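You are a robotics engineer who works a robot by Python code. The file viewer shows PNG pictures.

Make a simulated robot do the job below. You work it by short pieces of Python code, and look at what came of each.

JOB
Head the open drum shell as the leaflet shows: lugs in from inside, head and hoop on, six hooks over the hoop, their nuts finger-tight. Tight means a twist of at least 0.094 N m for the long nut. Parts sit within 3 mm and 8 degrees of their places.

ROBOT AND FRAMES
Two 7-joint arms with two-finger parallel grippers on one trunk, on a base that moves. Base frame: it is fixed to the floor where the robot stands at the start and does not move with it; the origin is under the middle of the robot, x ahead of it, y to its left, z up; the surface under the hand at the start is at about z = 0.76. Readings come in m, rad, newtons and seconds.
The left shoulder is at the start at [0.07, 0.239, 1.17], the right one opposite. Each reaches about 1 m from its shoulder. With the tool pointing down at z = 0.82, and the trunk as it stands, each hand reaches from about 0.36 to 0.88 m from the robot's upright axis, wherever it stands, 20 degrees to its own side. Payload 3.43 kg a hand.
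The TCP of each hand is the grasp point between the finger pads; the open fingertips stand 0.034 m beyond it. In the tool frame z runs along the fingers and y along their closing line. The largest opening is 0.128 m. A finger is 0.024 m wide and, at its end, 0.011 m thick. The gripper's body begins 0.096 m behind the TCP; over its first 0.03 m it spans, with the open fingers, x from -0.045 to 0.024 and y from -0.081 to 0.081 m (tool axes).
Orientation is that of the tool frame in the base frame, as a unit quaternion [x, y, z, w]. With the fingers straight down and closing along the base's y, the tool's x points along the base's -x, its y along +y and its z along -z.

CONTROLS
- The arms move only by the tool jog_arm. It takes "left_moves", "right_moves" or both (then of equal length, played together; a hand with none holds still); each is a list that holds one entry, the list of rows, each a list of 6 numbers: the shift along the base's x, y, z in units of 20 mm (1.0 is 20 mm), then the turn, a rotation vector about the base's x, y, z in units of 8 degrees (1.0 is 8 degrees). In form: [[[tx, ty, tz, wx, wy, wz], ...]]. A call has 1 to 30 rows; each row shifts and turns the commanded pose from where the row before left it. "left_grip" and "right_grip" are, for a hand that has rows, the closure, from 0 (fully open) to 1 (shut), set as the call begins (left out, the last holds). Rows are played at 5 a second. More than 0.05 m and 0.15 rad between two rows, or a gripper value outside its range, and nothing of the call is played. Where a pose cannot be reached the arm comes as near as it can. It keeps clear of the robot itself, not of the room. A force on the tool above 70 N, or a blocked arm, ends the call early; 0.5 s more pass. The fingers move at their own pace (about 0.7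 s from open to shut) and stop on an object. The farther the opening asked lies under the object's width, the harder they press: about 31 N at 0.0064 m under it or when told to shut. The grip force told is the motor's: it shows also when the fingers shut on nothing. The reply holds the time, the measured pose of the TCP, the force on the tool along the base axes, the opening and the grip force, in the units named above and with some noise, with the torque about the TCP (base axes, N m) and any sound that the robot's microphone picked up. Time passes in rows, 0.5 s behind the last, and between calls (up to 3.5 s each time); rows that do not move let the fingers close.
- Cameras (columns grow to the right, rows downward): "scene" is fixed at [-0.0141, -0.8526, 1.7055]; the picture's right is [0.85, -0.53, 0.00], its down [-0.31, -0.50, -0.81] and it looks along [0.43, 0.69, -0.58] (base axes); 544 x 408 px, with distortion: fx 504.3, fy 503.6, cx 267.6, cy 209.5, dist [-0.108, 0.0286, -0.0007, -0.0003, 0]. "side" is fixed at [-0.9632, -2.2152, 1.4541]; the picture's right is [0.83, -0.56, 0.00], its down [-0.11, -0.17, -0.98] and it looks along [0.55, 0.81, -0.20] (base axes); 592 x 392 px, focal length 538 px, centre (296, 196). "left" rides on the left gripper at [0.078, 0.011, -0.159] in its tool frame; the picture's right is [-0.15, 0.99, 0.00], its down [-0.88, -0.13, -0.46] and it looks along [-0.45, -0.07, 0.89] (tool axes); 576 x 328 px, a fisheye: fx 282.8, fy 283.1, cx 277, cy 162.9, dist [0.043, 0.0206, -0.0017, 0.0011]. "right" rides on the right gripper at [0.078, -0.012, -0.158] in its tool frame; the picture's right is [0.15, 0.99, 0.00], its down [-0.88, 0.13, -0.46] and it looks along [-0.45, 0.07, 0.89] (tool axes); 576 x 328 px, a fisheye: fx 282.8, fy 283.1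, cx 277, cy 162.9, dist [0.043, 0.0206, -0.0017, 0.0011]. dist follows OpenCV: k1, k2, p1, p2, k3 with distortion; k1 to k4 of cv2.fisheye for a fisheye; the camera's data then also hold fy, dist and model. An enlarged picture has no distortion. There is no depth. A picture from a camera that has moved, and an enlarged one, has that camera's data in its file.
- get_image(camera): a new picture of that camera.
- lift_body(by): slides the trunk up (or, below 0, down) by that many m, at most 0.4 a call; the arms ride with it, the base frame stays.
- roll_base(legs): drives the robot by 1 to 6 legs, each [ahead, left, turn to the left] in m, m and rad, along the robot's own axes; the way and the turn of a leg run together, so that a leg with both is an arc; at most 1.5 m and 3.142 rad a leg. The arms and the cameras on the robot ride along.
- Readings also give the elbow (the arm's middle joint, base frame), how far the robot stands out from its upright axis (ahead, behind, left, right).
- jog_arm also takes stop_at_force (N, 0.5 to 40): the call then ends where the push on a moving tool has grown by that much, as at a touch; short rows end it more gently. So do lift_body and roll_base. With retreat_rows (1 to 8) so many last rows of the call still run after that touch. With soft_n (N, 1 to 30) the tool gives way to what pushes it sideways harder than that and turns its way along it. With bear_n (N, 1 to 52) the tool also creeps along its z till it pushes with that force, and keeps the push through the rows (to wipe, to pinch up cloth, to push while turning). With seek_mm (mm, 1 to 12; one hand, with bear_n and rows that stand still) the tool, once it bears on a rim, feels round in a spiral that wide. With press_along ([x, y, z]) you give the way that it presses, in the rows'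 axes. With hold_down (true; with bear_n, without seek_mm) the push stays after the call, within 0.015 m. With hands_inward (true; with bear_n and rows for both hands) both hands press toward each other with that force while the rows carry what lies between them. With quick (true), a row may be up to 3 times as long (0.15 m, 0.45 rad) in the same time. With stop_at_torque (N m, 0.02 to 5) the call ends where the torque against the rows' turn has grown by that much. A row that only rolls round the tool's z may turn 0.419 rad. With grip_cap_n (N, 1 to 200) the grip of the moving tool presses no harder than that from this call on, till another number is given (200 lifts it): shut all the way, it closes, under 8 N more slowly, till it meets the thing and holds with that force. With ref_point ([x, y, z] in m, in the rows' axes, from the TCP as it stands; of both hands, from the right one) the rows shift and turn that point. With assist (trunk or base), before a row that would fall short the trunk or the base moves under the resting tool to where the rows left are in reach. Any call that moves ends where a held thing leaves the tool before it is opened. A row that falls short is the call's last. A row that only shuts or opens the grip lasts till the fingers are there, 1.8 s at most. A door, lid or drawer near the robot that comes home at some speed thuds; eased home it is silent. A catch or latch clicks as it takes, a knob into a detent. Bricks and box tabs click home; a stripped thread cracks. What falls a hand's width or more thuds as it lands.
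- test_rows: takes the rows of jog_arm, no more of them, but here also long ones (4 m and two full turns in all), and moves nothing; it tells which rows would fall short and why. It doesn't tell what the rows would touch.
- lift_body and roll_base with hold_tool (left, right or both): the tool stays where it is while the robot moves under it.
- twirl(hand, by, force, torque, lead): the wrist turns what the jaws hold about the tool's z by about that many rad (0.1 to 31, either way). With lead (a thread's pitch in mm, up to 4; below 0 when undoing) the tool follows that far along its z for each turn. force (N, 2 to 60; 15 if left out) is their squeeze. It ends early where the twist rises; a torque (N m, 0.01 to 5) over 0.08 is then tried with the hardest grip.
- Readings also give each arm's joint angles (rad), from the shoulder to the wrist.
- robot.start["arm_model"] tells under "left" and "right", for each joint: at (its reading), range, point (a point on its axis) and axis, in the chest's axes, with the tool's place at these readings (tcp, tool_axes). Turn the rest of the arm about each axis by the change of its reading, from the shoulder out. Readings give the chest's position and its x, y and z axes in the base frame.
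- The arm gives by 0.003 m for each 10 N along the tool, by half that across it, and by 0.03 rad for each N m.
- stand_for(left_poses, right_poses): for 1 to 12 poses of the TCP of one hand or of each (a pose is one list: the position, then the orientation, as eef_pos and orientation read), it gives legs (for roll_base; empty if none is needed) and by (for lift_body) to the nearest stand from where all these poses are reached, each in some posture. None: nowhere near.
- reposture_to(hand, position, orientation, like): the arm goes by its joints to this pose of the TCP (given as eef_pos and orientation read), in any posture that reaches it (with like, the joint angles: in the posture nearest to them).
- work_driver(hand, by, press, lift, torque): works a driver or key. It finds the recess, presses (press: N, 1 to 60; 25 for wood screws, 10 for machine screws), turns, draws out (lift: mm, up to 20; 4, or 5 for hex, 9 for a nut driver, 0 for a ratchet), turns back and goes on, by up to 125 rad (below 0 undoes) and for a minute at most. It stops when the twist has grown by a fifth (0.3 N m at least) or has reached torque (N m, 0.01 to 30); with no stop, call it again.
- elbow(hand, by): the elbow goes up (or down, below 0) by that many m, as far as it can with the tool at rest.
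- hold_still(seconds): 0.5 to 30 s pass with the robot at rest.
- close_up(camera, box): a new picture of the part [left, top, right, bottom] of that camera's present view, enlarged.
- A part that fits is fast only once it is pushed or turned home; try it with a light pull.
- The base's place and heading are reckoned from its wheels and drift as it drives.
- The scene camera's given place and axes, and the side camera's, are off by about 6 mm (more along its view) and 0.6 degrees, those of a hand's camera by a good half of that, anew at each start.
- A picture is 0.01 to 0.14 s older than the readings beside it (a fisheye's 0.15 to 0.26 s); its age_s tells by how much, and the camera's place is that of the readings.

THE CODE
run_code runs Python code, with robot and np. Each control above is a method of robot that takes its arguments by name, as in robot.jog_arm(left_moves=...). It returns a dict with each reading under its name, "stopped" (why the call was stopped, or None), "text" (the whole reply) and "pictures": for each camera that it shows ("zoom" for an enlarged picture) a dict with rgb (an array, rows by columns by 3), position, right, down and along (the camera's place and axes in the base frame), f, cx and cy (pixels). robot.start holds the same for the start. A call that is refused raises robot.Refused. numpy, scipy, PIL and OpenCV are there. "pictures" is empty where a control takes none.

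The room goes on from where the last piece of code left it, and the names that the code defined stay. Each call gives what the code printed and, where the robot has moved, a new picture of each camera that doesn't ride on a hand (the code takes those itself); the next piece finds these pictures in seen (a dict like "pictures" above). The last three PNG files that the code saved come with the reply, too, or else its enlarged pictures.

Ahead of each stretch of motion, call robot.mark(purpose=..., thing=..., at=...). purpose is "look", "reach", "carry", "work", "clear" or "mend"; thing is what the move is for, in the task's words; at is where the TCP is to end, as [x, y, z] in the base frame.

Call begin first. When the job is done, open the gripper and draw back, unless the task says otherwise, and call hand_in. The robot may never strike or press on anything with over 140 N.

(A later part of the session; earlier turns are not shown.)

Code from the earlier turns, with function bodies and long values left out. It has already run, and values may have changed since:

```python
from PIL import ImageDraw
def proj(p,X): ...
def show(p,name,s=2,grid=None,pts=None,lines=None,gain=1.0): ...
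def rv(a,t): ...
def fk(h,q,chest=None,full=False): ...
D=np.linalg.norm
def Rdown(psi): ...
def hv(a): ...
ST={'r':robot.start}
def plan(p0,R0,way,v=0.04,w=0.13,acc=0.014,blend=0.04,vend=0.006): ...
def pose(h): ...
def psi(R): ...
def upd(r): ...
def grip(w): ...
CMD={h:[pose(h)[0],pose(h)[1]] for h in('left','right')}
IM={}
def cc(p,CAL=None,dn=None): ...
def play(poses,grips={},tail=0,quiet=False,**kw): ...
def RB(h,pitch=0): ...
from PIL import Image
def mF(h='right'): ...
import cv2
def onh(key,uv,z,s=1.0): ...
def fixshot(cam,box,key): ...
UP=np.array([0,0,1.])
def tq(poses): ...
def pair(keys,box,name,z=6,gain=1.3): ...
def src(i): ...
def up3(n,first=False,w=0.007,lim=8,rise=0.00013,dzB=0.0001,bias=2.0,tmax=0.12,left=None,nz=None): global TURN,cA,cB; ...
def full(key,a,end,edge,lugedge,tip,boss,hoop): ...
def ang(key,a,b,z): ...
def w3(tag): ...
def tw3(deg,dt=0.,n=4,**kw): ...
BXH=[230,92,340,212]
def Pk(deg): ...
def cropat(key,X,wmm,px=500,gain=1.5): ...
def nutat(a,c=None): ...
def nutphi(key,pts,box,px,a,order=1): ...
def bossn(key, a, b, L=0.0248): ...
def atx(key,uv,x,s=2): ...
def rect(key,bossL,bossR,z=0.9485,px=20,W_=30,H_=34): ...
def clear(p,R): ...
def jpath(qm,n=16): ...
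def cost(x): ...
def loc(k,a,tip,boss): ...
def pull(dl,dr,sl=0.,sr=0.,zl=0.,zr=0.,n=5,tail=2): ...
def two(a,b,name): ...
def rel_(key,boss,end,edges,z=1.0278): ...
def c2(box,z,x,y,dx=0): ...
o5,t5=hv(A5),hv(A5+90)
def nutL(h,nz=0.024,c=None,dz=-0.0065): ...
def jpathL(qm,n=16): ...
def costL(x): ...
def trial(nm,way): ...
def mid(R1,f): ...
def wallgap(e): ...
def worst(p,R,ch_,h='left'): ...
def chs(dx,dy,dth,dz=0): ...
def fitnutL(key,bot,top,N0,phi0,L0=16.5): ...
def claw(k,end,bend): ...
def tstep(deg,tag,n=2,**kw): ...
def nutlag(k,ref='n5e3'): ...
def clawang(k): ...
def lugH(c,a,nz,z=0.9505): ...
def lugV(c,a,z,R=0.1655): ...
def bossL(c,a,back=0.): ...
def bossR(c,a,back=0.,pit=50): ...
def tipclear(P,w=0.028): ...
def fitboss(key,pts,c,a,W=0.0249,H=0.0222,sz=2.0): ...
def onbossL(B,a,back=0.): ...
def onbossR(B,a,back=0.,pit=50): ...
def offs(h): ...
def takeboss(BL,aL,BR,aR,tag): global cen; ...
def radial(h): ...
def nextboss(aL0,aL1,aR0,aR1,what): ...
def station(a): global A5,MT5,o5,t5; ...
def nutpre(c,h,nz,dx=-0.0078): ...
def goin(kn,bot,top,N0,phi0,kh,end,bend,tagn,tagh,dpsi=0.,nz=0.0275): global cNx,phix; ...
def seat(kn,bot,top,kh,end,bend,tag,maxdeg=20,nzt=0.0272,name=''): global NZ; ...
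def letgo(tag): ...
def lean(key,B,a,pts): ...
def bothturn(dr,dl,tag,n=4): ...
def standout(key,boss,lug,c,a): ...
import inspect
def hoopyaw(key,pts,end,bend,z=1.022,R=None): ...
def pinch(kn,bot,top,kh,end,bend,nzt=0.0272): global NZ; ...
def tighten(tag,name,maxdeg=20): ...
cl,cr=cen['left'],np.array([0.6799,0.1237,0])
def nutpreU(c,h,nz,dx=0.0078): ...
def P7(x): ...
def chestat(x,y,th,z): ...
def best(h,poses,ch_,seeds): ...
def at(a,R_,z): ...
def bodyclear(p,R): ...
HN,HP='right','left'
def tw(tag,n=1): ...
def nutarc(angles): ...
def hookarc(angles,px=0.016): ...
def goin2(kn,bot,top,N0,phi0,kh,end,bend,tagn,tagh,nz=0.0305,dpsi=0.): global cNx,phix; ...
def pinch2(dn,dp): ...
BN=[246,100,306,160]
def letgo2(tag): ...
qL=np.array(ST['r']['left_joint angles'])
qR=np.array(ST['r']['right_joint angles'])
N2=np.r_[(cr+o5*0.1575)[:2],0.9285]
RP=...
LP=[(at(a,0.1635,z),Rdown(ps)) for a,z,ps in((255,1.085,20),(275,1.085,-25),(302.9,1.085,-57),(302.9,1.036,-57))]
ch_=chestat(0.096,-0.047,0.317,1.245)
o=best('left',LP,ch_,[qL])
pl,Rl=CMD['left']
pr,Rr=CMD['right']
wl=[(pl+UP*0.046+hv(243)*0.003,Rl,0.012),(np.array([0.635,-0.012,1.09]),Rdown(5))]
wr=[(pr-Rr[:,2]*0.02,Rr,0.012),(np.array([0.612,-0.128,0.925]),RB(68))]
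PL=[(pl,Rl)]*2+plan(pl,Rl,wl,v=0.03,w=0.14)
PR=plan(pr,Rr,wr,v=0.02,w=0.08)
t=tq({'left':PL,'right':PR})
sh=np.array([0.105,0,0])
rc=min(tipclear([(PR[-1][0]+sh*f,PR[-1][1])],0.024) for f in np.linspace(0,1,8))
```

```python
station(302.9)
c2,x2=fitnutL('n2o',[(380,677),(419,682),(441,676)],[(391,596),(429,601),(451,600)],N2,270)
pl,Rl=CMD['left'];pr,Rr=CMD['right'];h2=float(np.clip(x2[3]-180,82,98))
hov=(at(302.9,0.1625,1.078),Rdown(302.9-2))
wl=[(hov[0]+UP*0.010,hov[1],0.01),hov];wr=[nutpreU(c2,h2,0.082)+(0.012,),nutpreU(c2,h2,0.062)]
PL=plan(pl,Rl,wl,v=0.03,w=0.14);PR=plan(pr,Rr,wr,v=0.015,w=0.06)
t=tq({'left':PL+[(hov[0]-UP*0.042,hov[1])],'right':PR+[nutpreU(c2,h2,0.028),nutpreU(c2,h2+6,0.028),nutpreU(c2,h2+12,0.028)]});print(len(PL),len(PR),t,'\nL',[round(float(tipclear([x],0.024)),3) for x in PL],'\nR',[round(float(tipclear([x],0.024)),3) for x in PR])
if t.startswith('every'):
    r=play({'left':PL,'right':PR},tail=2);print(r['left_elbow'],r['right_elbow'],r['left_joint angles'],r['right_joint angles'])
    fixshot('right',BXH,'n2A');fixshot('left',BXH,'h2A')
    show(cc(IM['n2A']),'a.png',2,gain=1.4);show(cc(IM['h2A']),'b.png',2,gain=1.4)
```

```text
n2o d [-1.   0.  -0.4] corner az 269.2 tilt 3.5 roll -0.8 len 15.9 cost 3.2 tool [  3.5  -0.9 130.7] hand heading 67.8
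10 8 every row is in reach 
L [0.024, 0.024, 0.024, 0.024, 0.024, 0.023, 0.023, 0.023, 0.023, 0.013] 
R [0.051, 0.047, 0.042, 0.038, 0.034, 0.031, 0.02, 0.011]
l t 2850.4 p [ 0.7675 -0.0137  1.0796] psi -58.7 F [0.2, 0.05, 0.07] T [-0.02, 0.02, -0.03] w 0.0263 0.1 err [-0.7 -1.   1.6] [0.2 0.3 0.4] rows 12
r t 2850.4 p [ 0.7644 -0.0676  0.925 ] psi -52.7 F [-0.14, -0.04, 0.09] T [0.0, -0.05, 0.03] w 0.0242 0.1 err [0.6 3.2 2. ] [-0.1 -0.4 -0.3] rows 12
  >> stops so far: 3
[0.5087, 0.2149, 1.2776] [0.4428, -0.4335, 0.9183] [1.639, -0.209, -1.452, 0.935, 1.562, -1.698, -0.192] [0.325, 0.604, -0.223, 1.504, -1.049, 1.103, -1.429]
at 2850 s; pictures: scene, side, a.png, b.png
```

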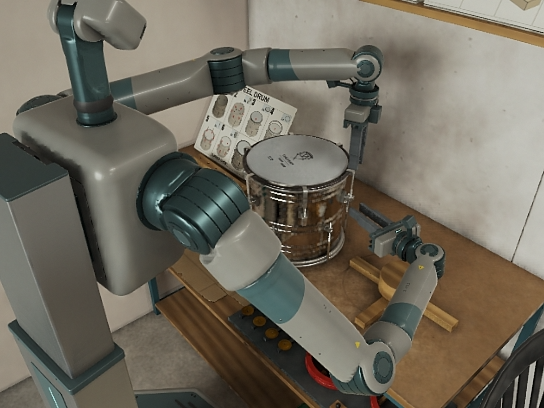

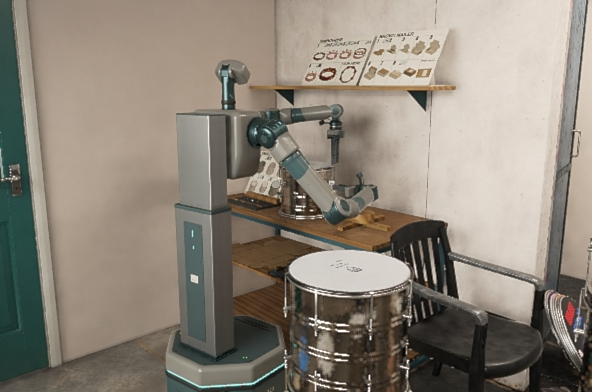

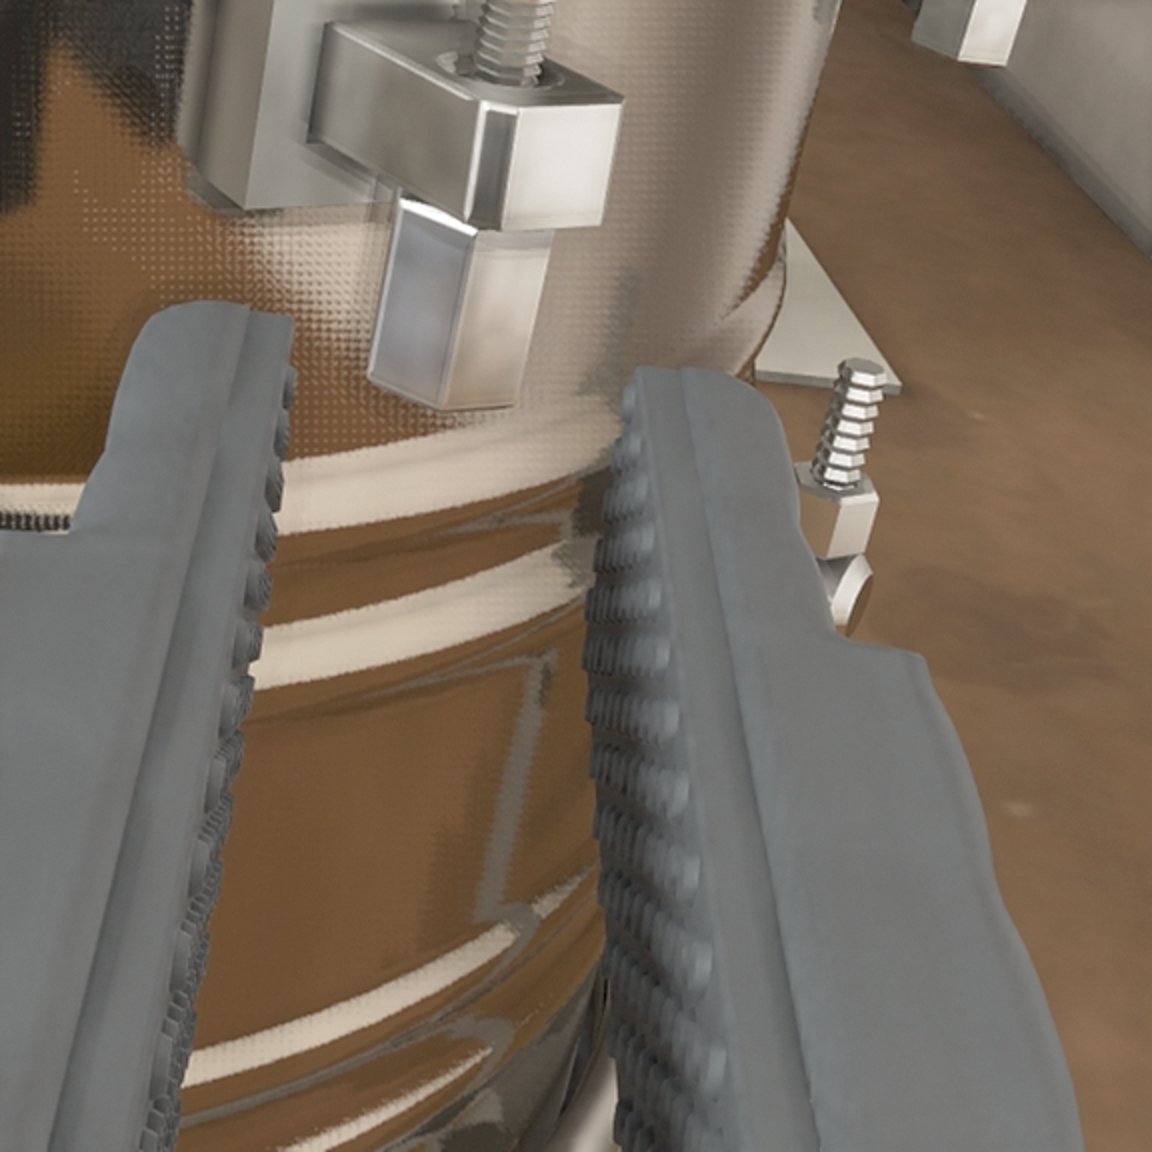

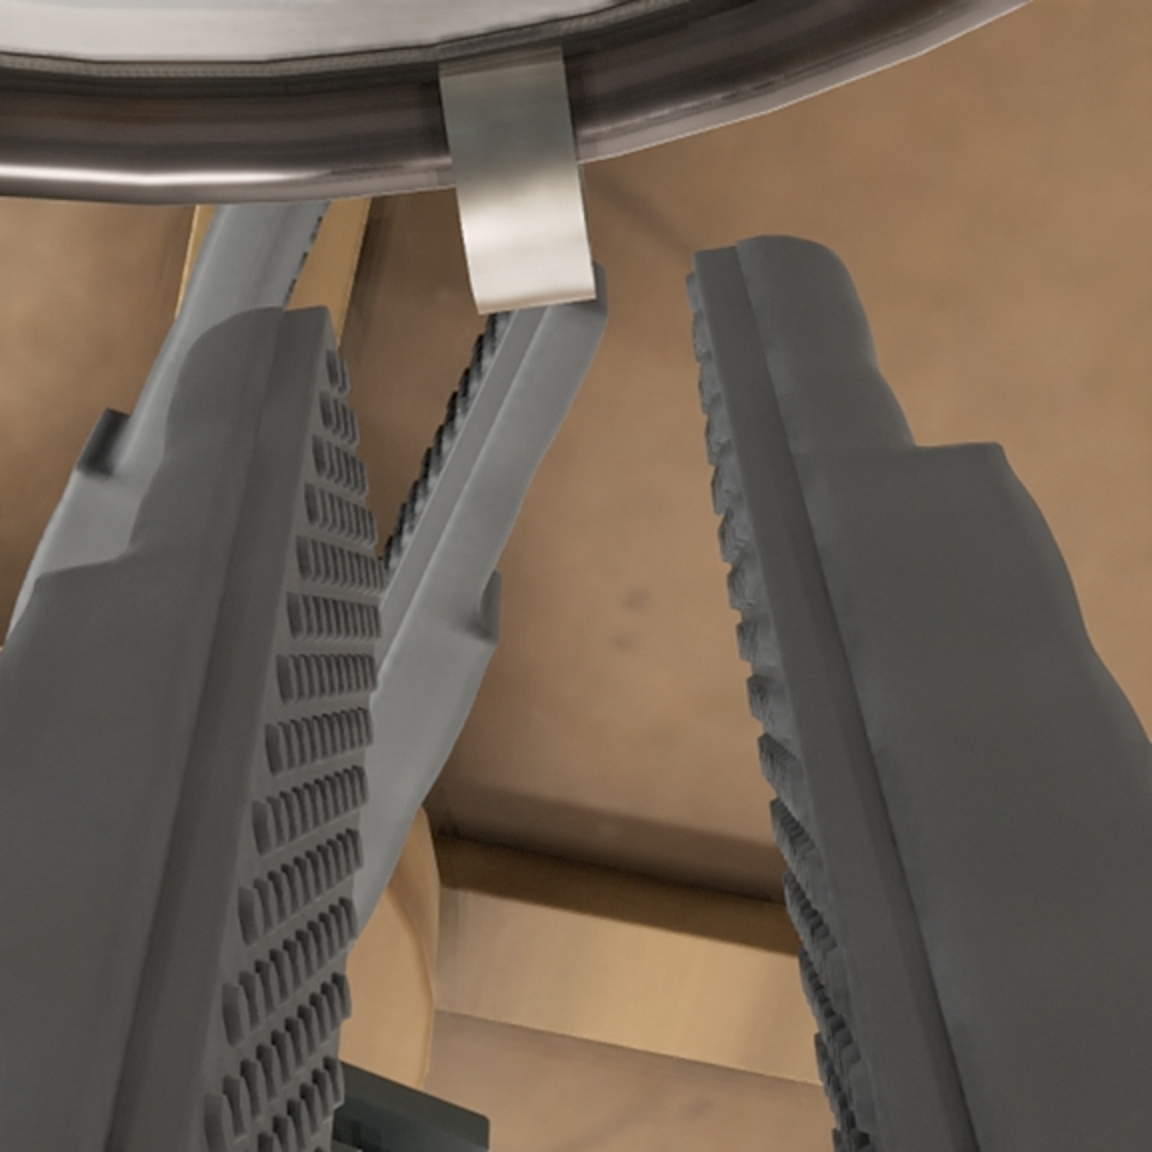

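```python
pair(['h2A'],[200,10,320,170],'c.png',z=6,gain=1.4)
hoopyaw('h2A',[(5,195),(150,204),(300,200),(440,187),(600,158),(760,114),(900,62),(1020,6)],((441,76),(564,58)),((479,309),(595,292)))
exec(inspect.getsource(goin2).replace('Rdown(ps-180)','Rdown(ps)').replace('def goin2','def goin3'))
goin3('n2A',[(368,378),(441,410),(515,405)],[(401,199),(477,231),(553,231)],c2,269,'h2A',((441,76),(564,58)),((479,309),(595,292)),'n2B','h2B')
```

```text
h2A end w 9.9 tool [23.3  1.2 51.5] normal 301.3
h2A bend w 9.7 tool [ 4.   1.2 50.7] normal 301.6
   axis -58.6 psi -58.7
h2A centre [0.6786 0.1243] R 0.1501 cost 1.5 az of bend 303.5 yaw by axis -2.1 by edges -2.0 end at R 139.7
n2A d [ 0.5 -0.5  1.5] corner az 268.0 tilt 2.2 roll -1.9 len 15.8 cost 7.6 tool [ 6.7  0.1 60. ] hand heading 88.8
h2A end w 9.9 tool [23.3  1.2 51.5] normal 301.3
h2A bend w 9.7 tool [ 4.   1.2 50.7] normal 301.6
   axis -58.6 psi -58.7
hook yaw to the station -1.5
every row is in reach
r t 2852.7 p [ 0.7639 -0.0411  0.9241] psi -56.2 F [0.56, 0.39, 0.3] T [0.01, -0.03, 0.01] w 0.0193 0.1 err [0.6 1.8 2.3] [-0.2 -0.2  0. ] rows 6
l t 2852.7 p [ 0.7685 -0.0123  1.0366] psi -58.2 F [0.45, -0.05, -0.15] T [-0.03, 0.02, 0.0] w 0.022 0.1 err [-1.2 -0.3  2. ] [0.3 0.6 0.4] rows 6
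  >> stops so far: 3
[1.576, -0.209, -1.475, 0.937, 1.518, -1.655, -0.187] [0.333, 0.572, -0.253, 1.529, -1.093, 1.037, -1.4]
at 2853 s; pictures: scene, side, c.png, a.png, b.png
```

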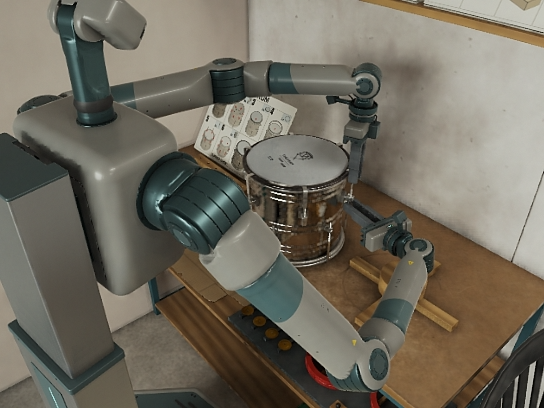

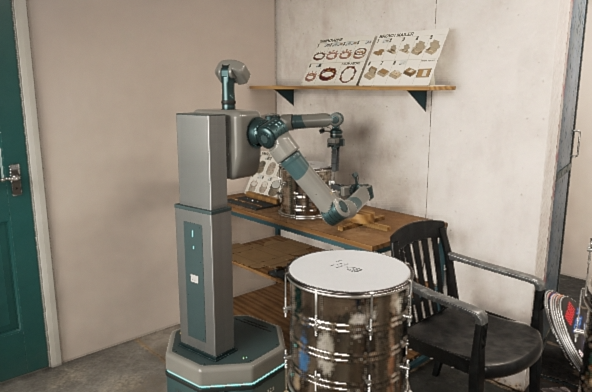

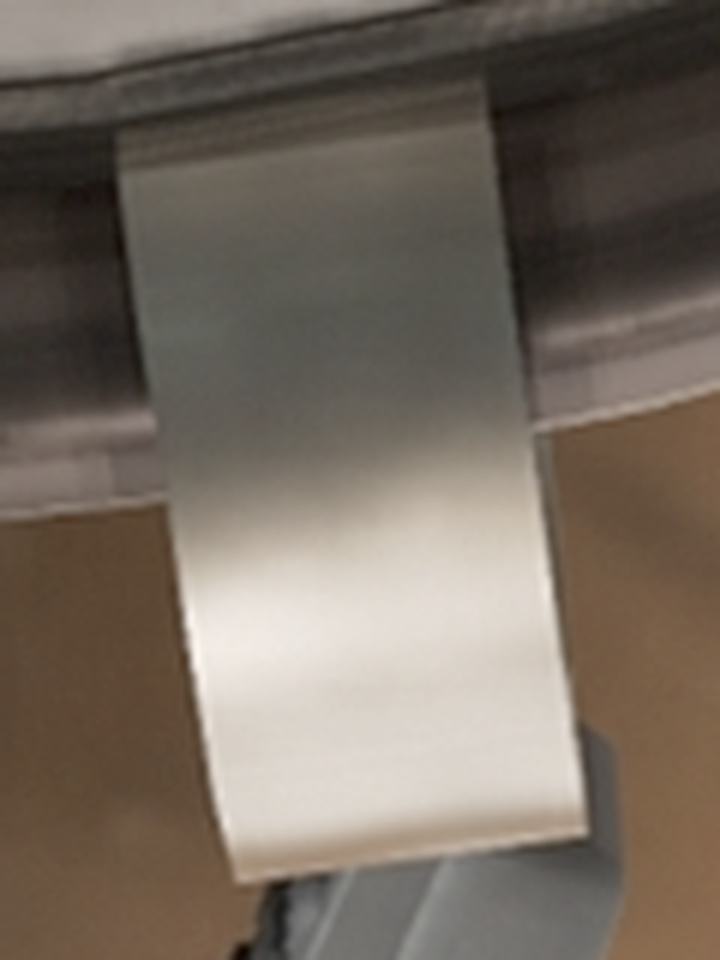

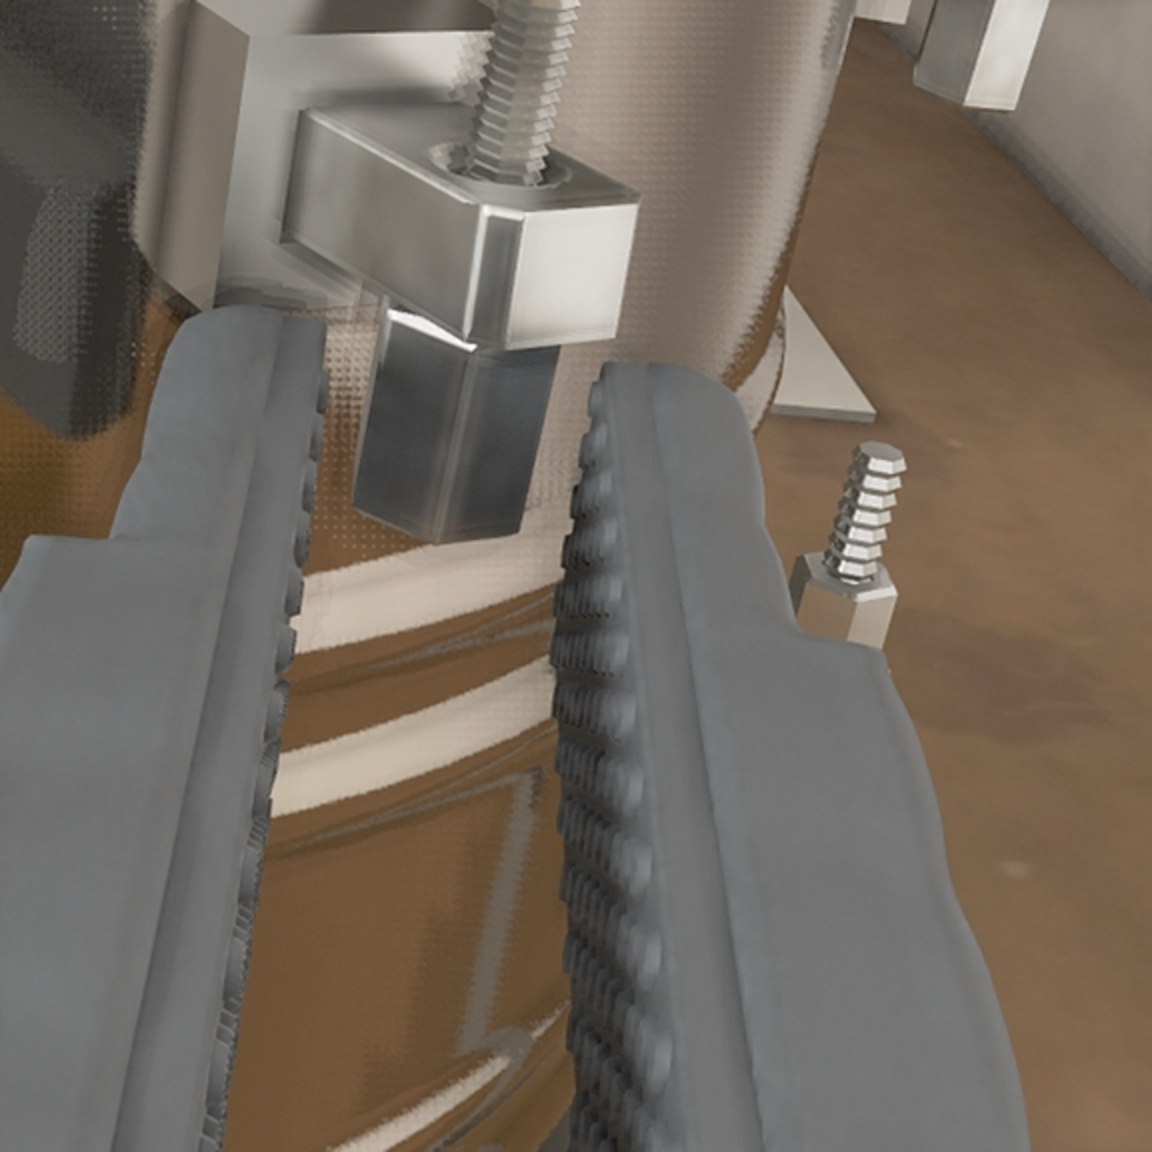

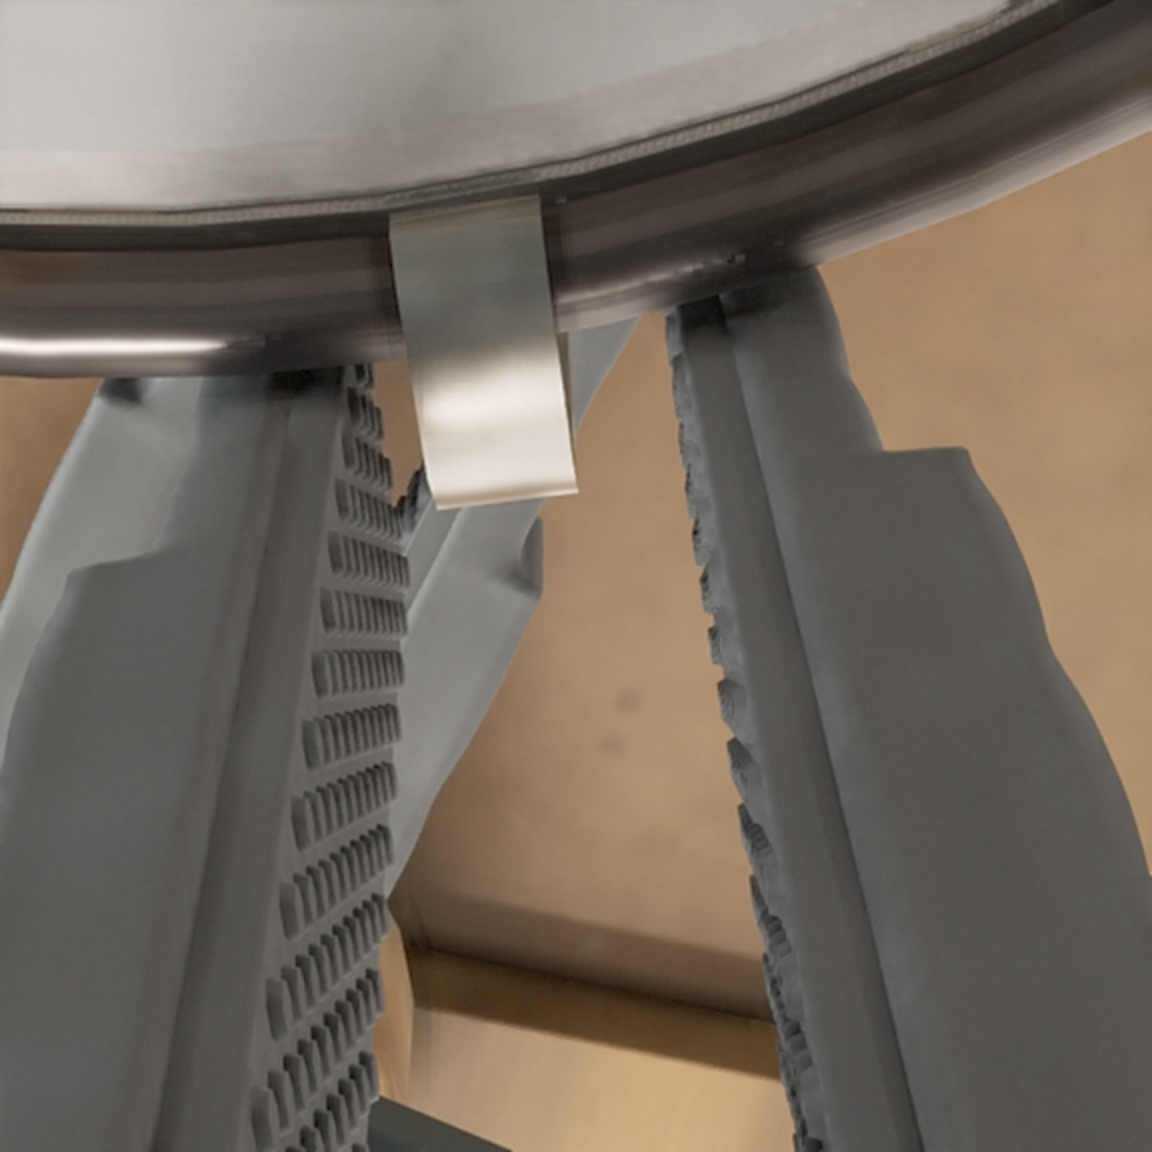

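```python
c,x=fitnutL('n2B',[(353,506),(436,543),(521,535)],[(388,309),(474,348),(560,347)],cNx,phix);k=IM['n2B'];e=k['R'].T@(c-k['tcp'])*1e3
Y=claw('h2B',((391,231),(542,211)),((436,507),(578,491)));k=IM['h2B'];f=k['R'].T@((Y[0]+Y[1])/2-k['tcp'])*1e3
dn=[np.clip(e[0]-7.4,-1,1.2),e[1]+0.2,np.clip(e[2]-27.8,-1,1.8)];dp=[np.clip(f[0]-14.5,-2,4),f[1],0];print(dn,dp)
robot.mark(purpose='mend',thing='nut of hook 2 (grip it)',at=list(map(float,CMD[HN][0])))
ok=pinch2(dn,dp);NZ=(e[2]-dn[2])*1e-3
if ok: t_=tighten('s2','nut of hook 2 (tighten)',maxdeg=15);print(ST['r']['right_joint angles'])
```

```text
n2B d [-1.4 -1.2  0.7] corner az 265.8 tilt 2.2 roll -1.7 len 15.5 cost 9.3 tool [ 7.5  0.1 30.6] hand heading 87.5
h2B end w 9.9 tool [24.2 -1.2  8.6] normal 301.1
h2B bend w 9.7 tool [ 4.9 -1.4  7.8] normal 300.4
   axis -58.8 psi -58.2
[np.float64(0.14466858677986405), np.float64(0.33145271883516114), np.float64(1.8)] [np.float64(0.06435754232621349), np.float64(-1.2837978552784906), 0]
pinch 0.009 [1.47 0.13 0.72] nut hand [-0.13 -0.06  0.04]
closed hd 87.7 twist -0.033 F o -0.7 t -1.1 z -0.0 w 0.0123 | pinch Tz -0.010 F o 1.1 t 2.4 z 0.9 w 0.0090
stopped in row 7 (right hand): the torque grew by the amount asked; the commanded pose is now the measured one
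stop hd 94.8 twist 0.011 F o 1.1 t 0.4 z 1.2 w 0.0122 | pinch Tz 0.009 F o 0.5 t 1.3 z 0.7 w 0.0090
more hd 95.6 twist 0.068 F o 0.5 t 2.3 z -0.1 w 0.0121 | pinch Tz 0.023 F o 0.4 t -1.2 z 0.7 w 0.0090
more hd 97.2 twist 0.044 F o -0.7 t -1.7 z -2.4 w 0.0121 | pinch Tz 0.065 F o 0.3 t -1.0 z 0.3 w 0.0090
more hd 98.2 twist 0.139 F o -1.6 t -2.3 z -5.7 w 0.0121 | pinch Tz 0.116 F o 0.2 t -0.7 z 0.7 w 0.0090
[0.468, 0.553, -0.311, 1.335, -1.023, 1.274, -1.47]
at 2864 s; pictures: scene, side, a.png, b.png
```

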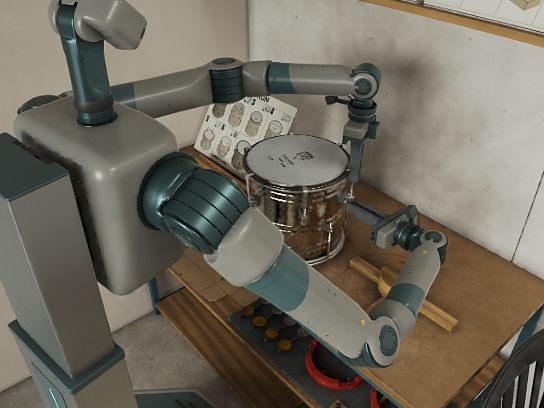

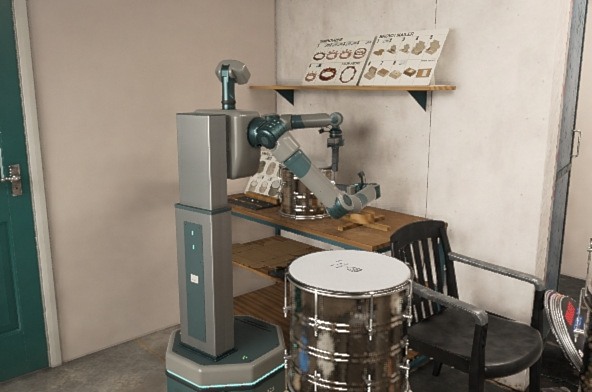

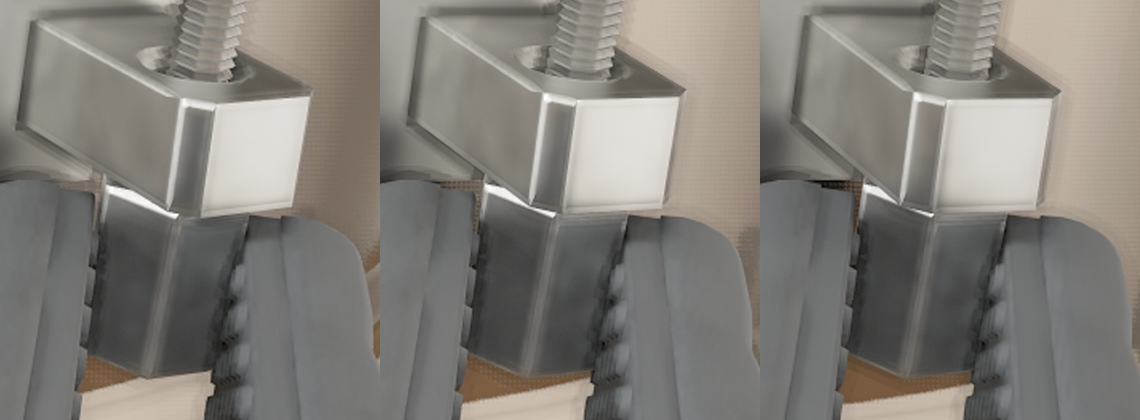

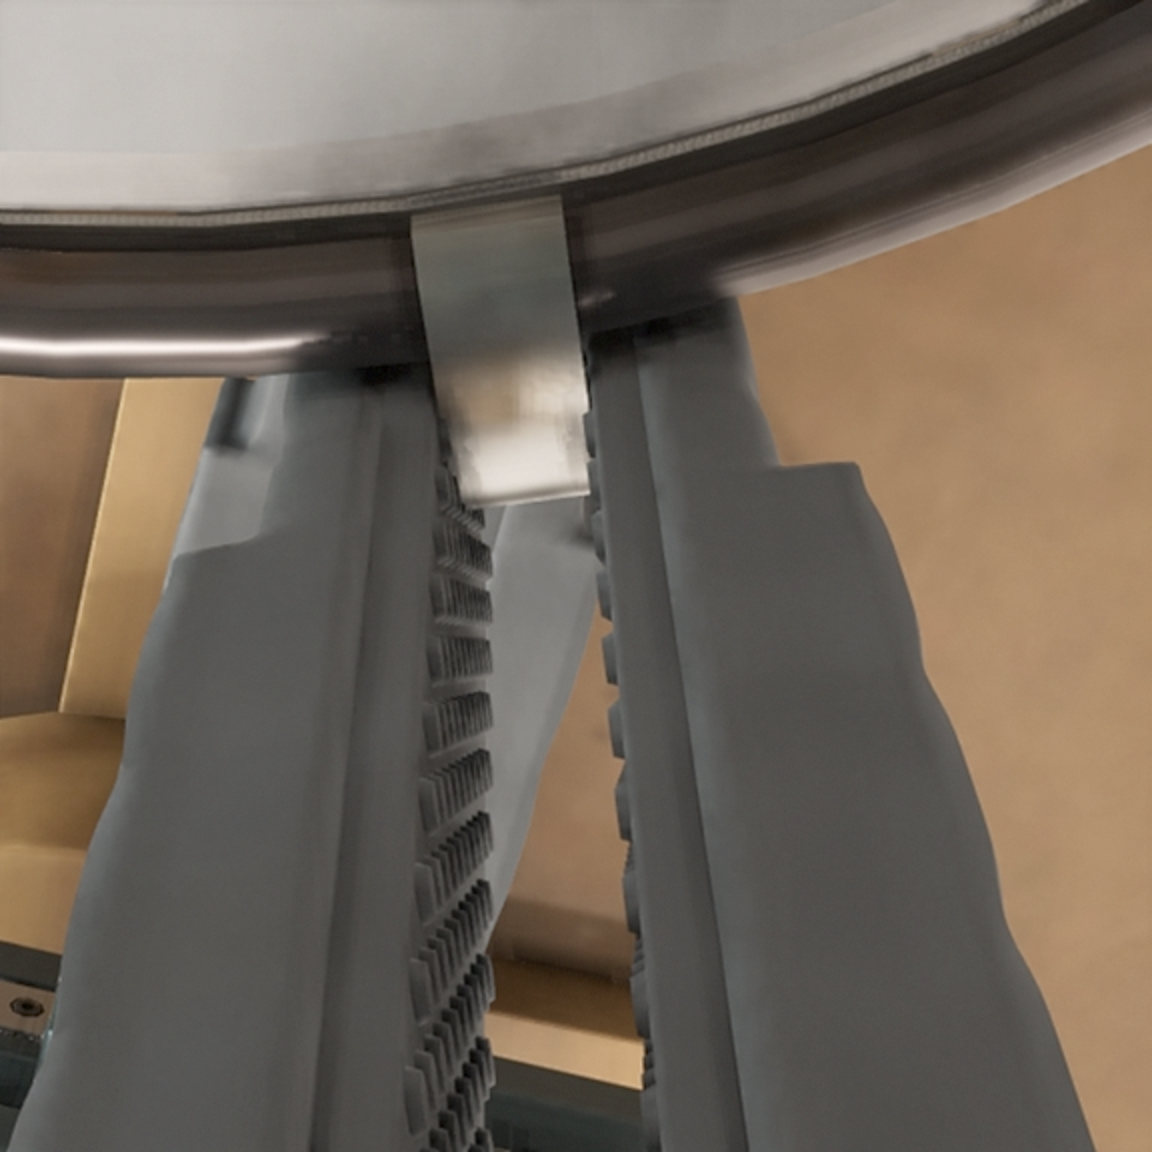

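```python
for i in range(4):
    F=mF(HN);P=nutarc([0.6,1.2]);d=np.clip(F*0.00011,-0.0007,0.0007) if D(F)>2.5 else np.zeros(3)
    play({HN:[(p+d*f,R) for (p,R),f in zip(P,(0.6,1))]},quiet=True,tail=2);t_=tw('more',1)
    if t_>0.235 or ST['r'][HN+'_gripper_width']>0.0128: break
fixshot(HN,BN,'s23');fixshot(HP,BXH,'s2i');pair(['s21','s22','s23'],[100,60,480,480],'a.png',z=1,gain=1.6);show(cc(IM['s2i']),'b.png',2,gain=1.4)
```

```text
more hd 99.2 twist 0.180 F o -0.7 t 0.9 z -0.2 w 0.0121 | pinch Tz 0.150 F o 0.7 t -0.3 z 1.1 w 0.0090
more hd 100.2 twist 0.219 F o 1.8 t 2.6 z -0.3 w 0.0121 | pinch Tz 0.159 F o -0.4 t 0.5 z 1.7 w 0.0090
more hd 101.6 twist 0.266 F o 0.0 t 1.4 z 0.1 w 0.0122 | pinch Tz 0.179 F o -0.9 t 2.0 z 1.0 w 0.0090
at 2869 s; pictures: scene, side, a.png, b.png
```

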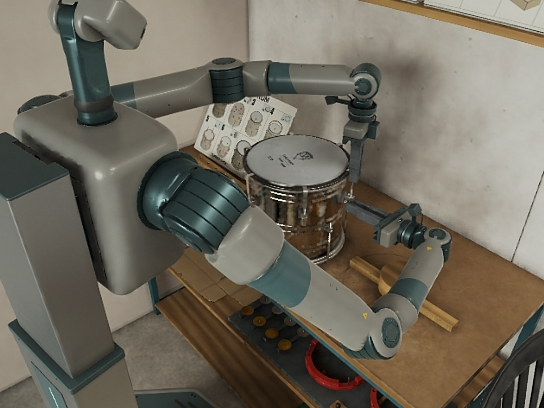

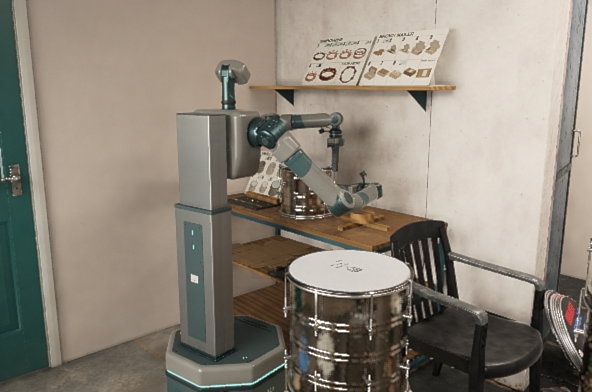

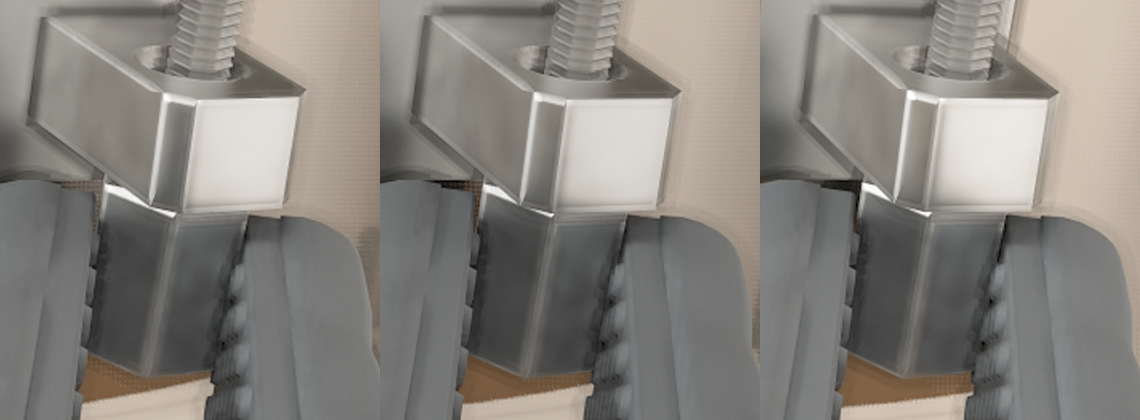

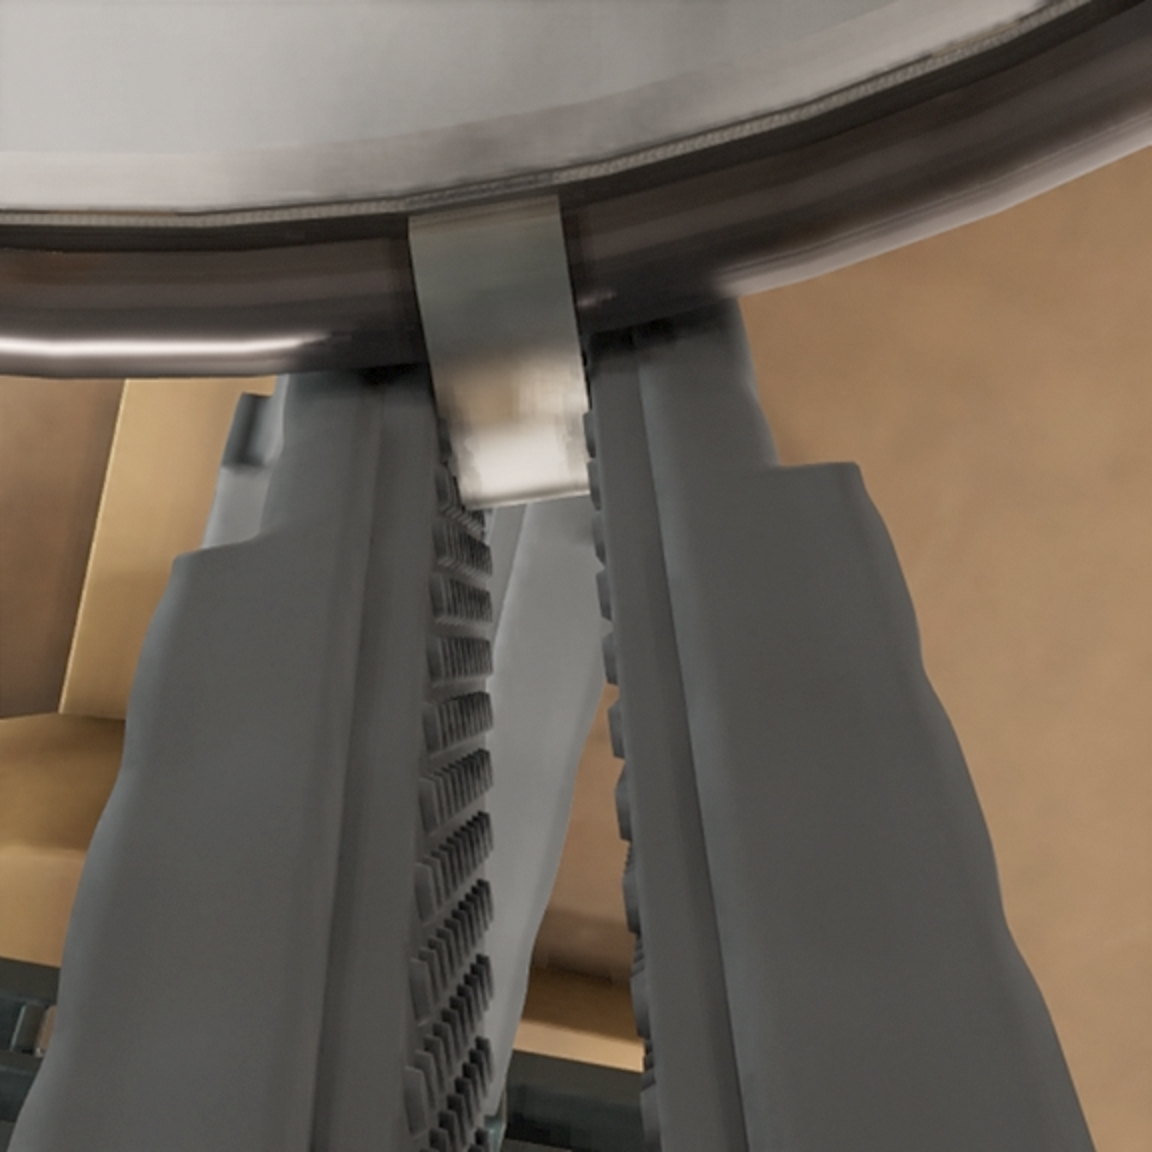

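```python
letgo2('n2z');show(cc(IM['n2z']),'a.png',1.5,gain=1.5)
pl,Rl=CMD['left'];pr,Rr=CMD['right']
wl=[(pl+UP*0.05+o5*0.003,Rl,0.015),(np.array([0.745,0.075,1.105]),Rdown(-75))]
wr=[(pr-Rr[:,2]*0.03,Rr,0.02),(np.array([0.66,-0.22,0.98]),RB(70,12))]
PL=[(pl,Rl)]*2+plan(pl,Rl,wl,v=0.025,w=0.10);PR=plan(pr,Rr,wr,v=0.025,w=0.08)
cR=cr;t=tq({'left':PL,'right':PR});print(len(PL),len(PR),t,'\nL',[round(float(tipclear([x],0.024)),3) for x in PL],'\nR',[round(float(tipclear([x],0.024)),3) for x in PR])
if t.startswith('every'):
    robot.mark(purpose='clear',thing='drum',at=list(map(float,wl[-1][0])))
    r=play({'left':PL,'right':PR},{'left':grip(0.04),'right':grip(0.06)},tail=1);print(r['left_elbow'],r['right_elbow'])
    raw=dict(robot.get_image(camera='left')['pictures']['left']);raw['cam']='left';IM['topraw']=raw
    show(raw,'b.png',2,gain=1.3,pts=[at(a,0.15,1.03) for a in range(3,360,60)])
    print(proj(raw,np.array([at(a,0.15,1.03) for a in range(3,360,60)])).round())
```

```text
None [-0.08 -0.1   0.23]
9 10 every row is in reach 
L [0.0, 0.0, 0.0, 0.008, 0.023, 0.028, 0.034, 0.038, 0.04] 
R [0.03, 0.049, 0.059, 0.069, 0.081, 0.095, 0.109, 0.124, 0.136, 0.143]
l t 2873.6 p [0.7432 0.0753 1.1067] psi -74.6 F [0.1, -0.3, -1.2] T [0.0, 0.01, 0.0] w 0.0402 0.3 err [-1.8  0.3  1.7] [0.2 0.  0.4] rows 11
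r t 2873.6 p [ 0.6596 -0.2193  0.9821] psi -108.9 F [-0.7, 0.0, 0.2] T [-0.05, -0.02, 0.05] w 0.0601 0.1 err [-0.4  0.7  2.1] [-0.2 -0.1  0.2] rows 11
  >> stops so far: 3
[0.4989, 0.3105, 1.2855] [0.292, -0.6129, 1.0144]
[[384.  71.]
 [311. -96.]
 [127. -92.]
 [ 61.  61.]
 [143. 184.]
 [285. 194.]]
at 2874 s; pictures: scene, side, a.png, b.png
```

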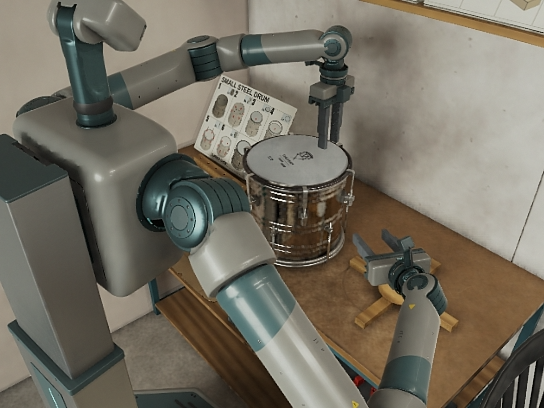

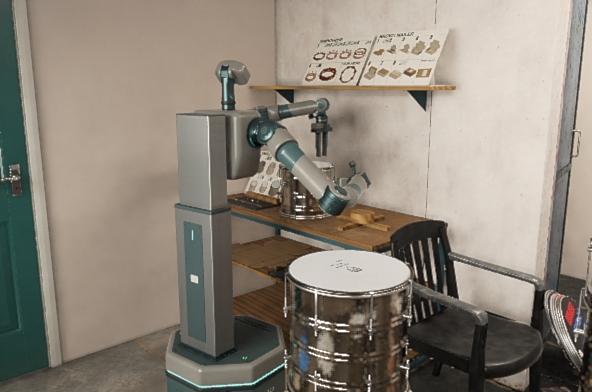

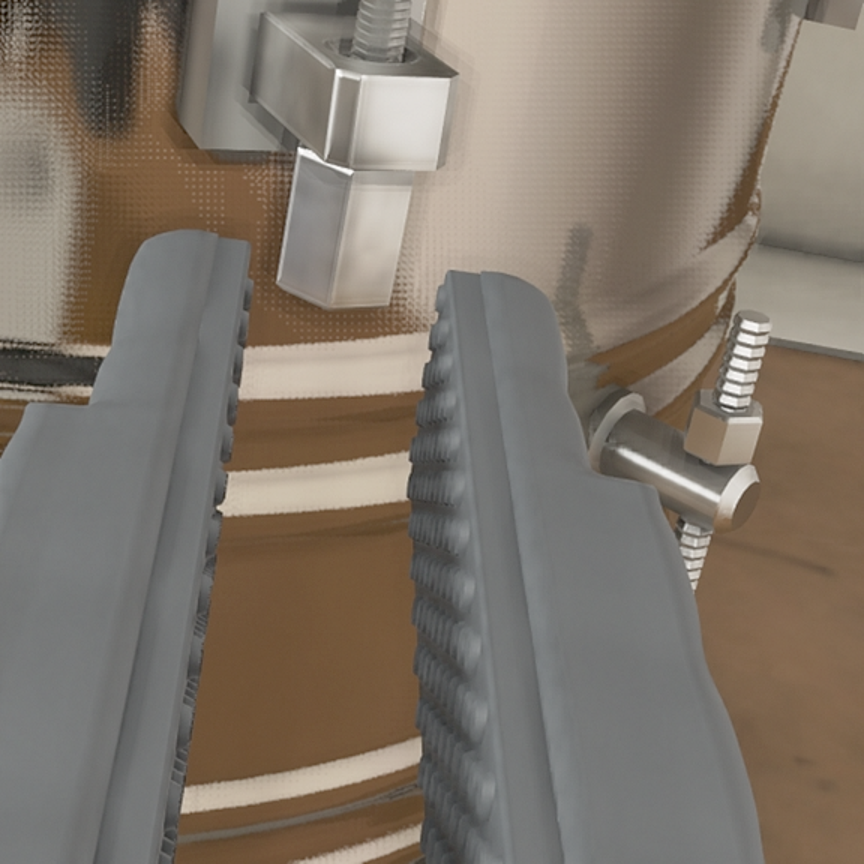

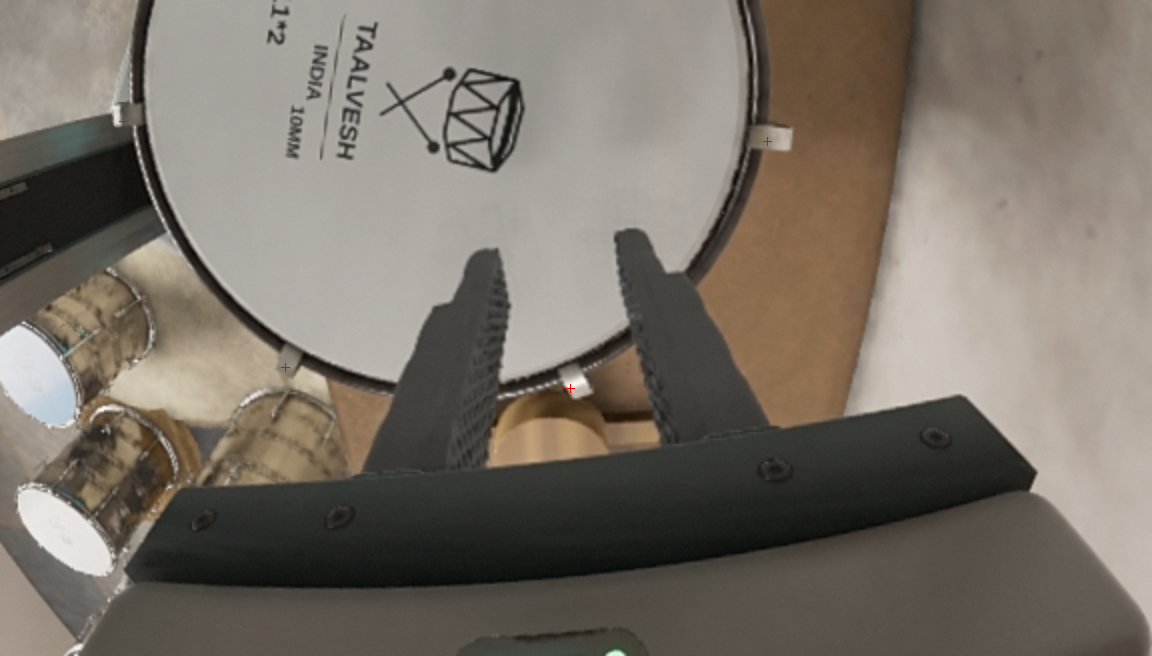

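```python
def topview(key,a,c,z=1.029,px=14,W_=60,H_=44):
    cam=cc(IM[key]);ys,xs=np.mgrid[0:H_*px,0:W_*px];o,t=hv(a),hv(a+90)
    P=c[None,:]+np.outer((170-ys.ravel()/px)*1e-3,o)+np.outer((W_/2-xs.ravel()/px)*1e-3,t);P[:,2]=z
    uv=proj(cam,P).astype(np.float32);im=cv2.remap(np.asarray(cam['rgb']),uv[:,0].reshape(ys.shape),uv[:,1].reshape(ys.shape),cv2.INTER_CUBIC)
    im=Image.fromarray((255*(im/255.)**(1/1.4)).astype(np.uint8));ImageDraw.Draw(im).text((5,5),key,fill=(255,255,0));return im
def lookhooks(cam,azs,tag,half=40):
    raw=dict(robot.get_image(camera=cam)['pictures'][cam]);raw['cam']=cam;out=[]
    for a in azs:
        u,v=proj(raw,np.array([at(a,0.15,1.029)]))[0];u=int(np.clip(u,half,576-half));v=int(np.clip(v,half,328-half))
        fixshot(cam,[u-half,v-half,u+half,v+half],tag+str(a));out.append(topview(tag+str(a),a,cr))
    return out
ims=lookhooks('left',(3,183,243,303),'f')
o=Image.new('RGB',(ims[0].width*2,ims[0].height*2))
for i,m in enumerate(ims): o.paste(m,((i%2)*m.width,(i//2)*m.height))
o.save('a.png');show(cc(IM['f3']),'b.png',2,gain=1.4)
```

```text
at 2874 s; pictures: a.png, b.png
```

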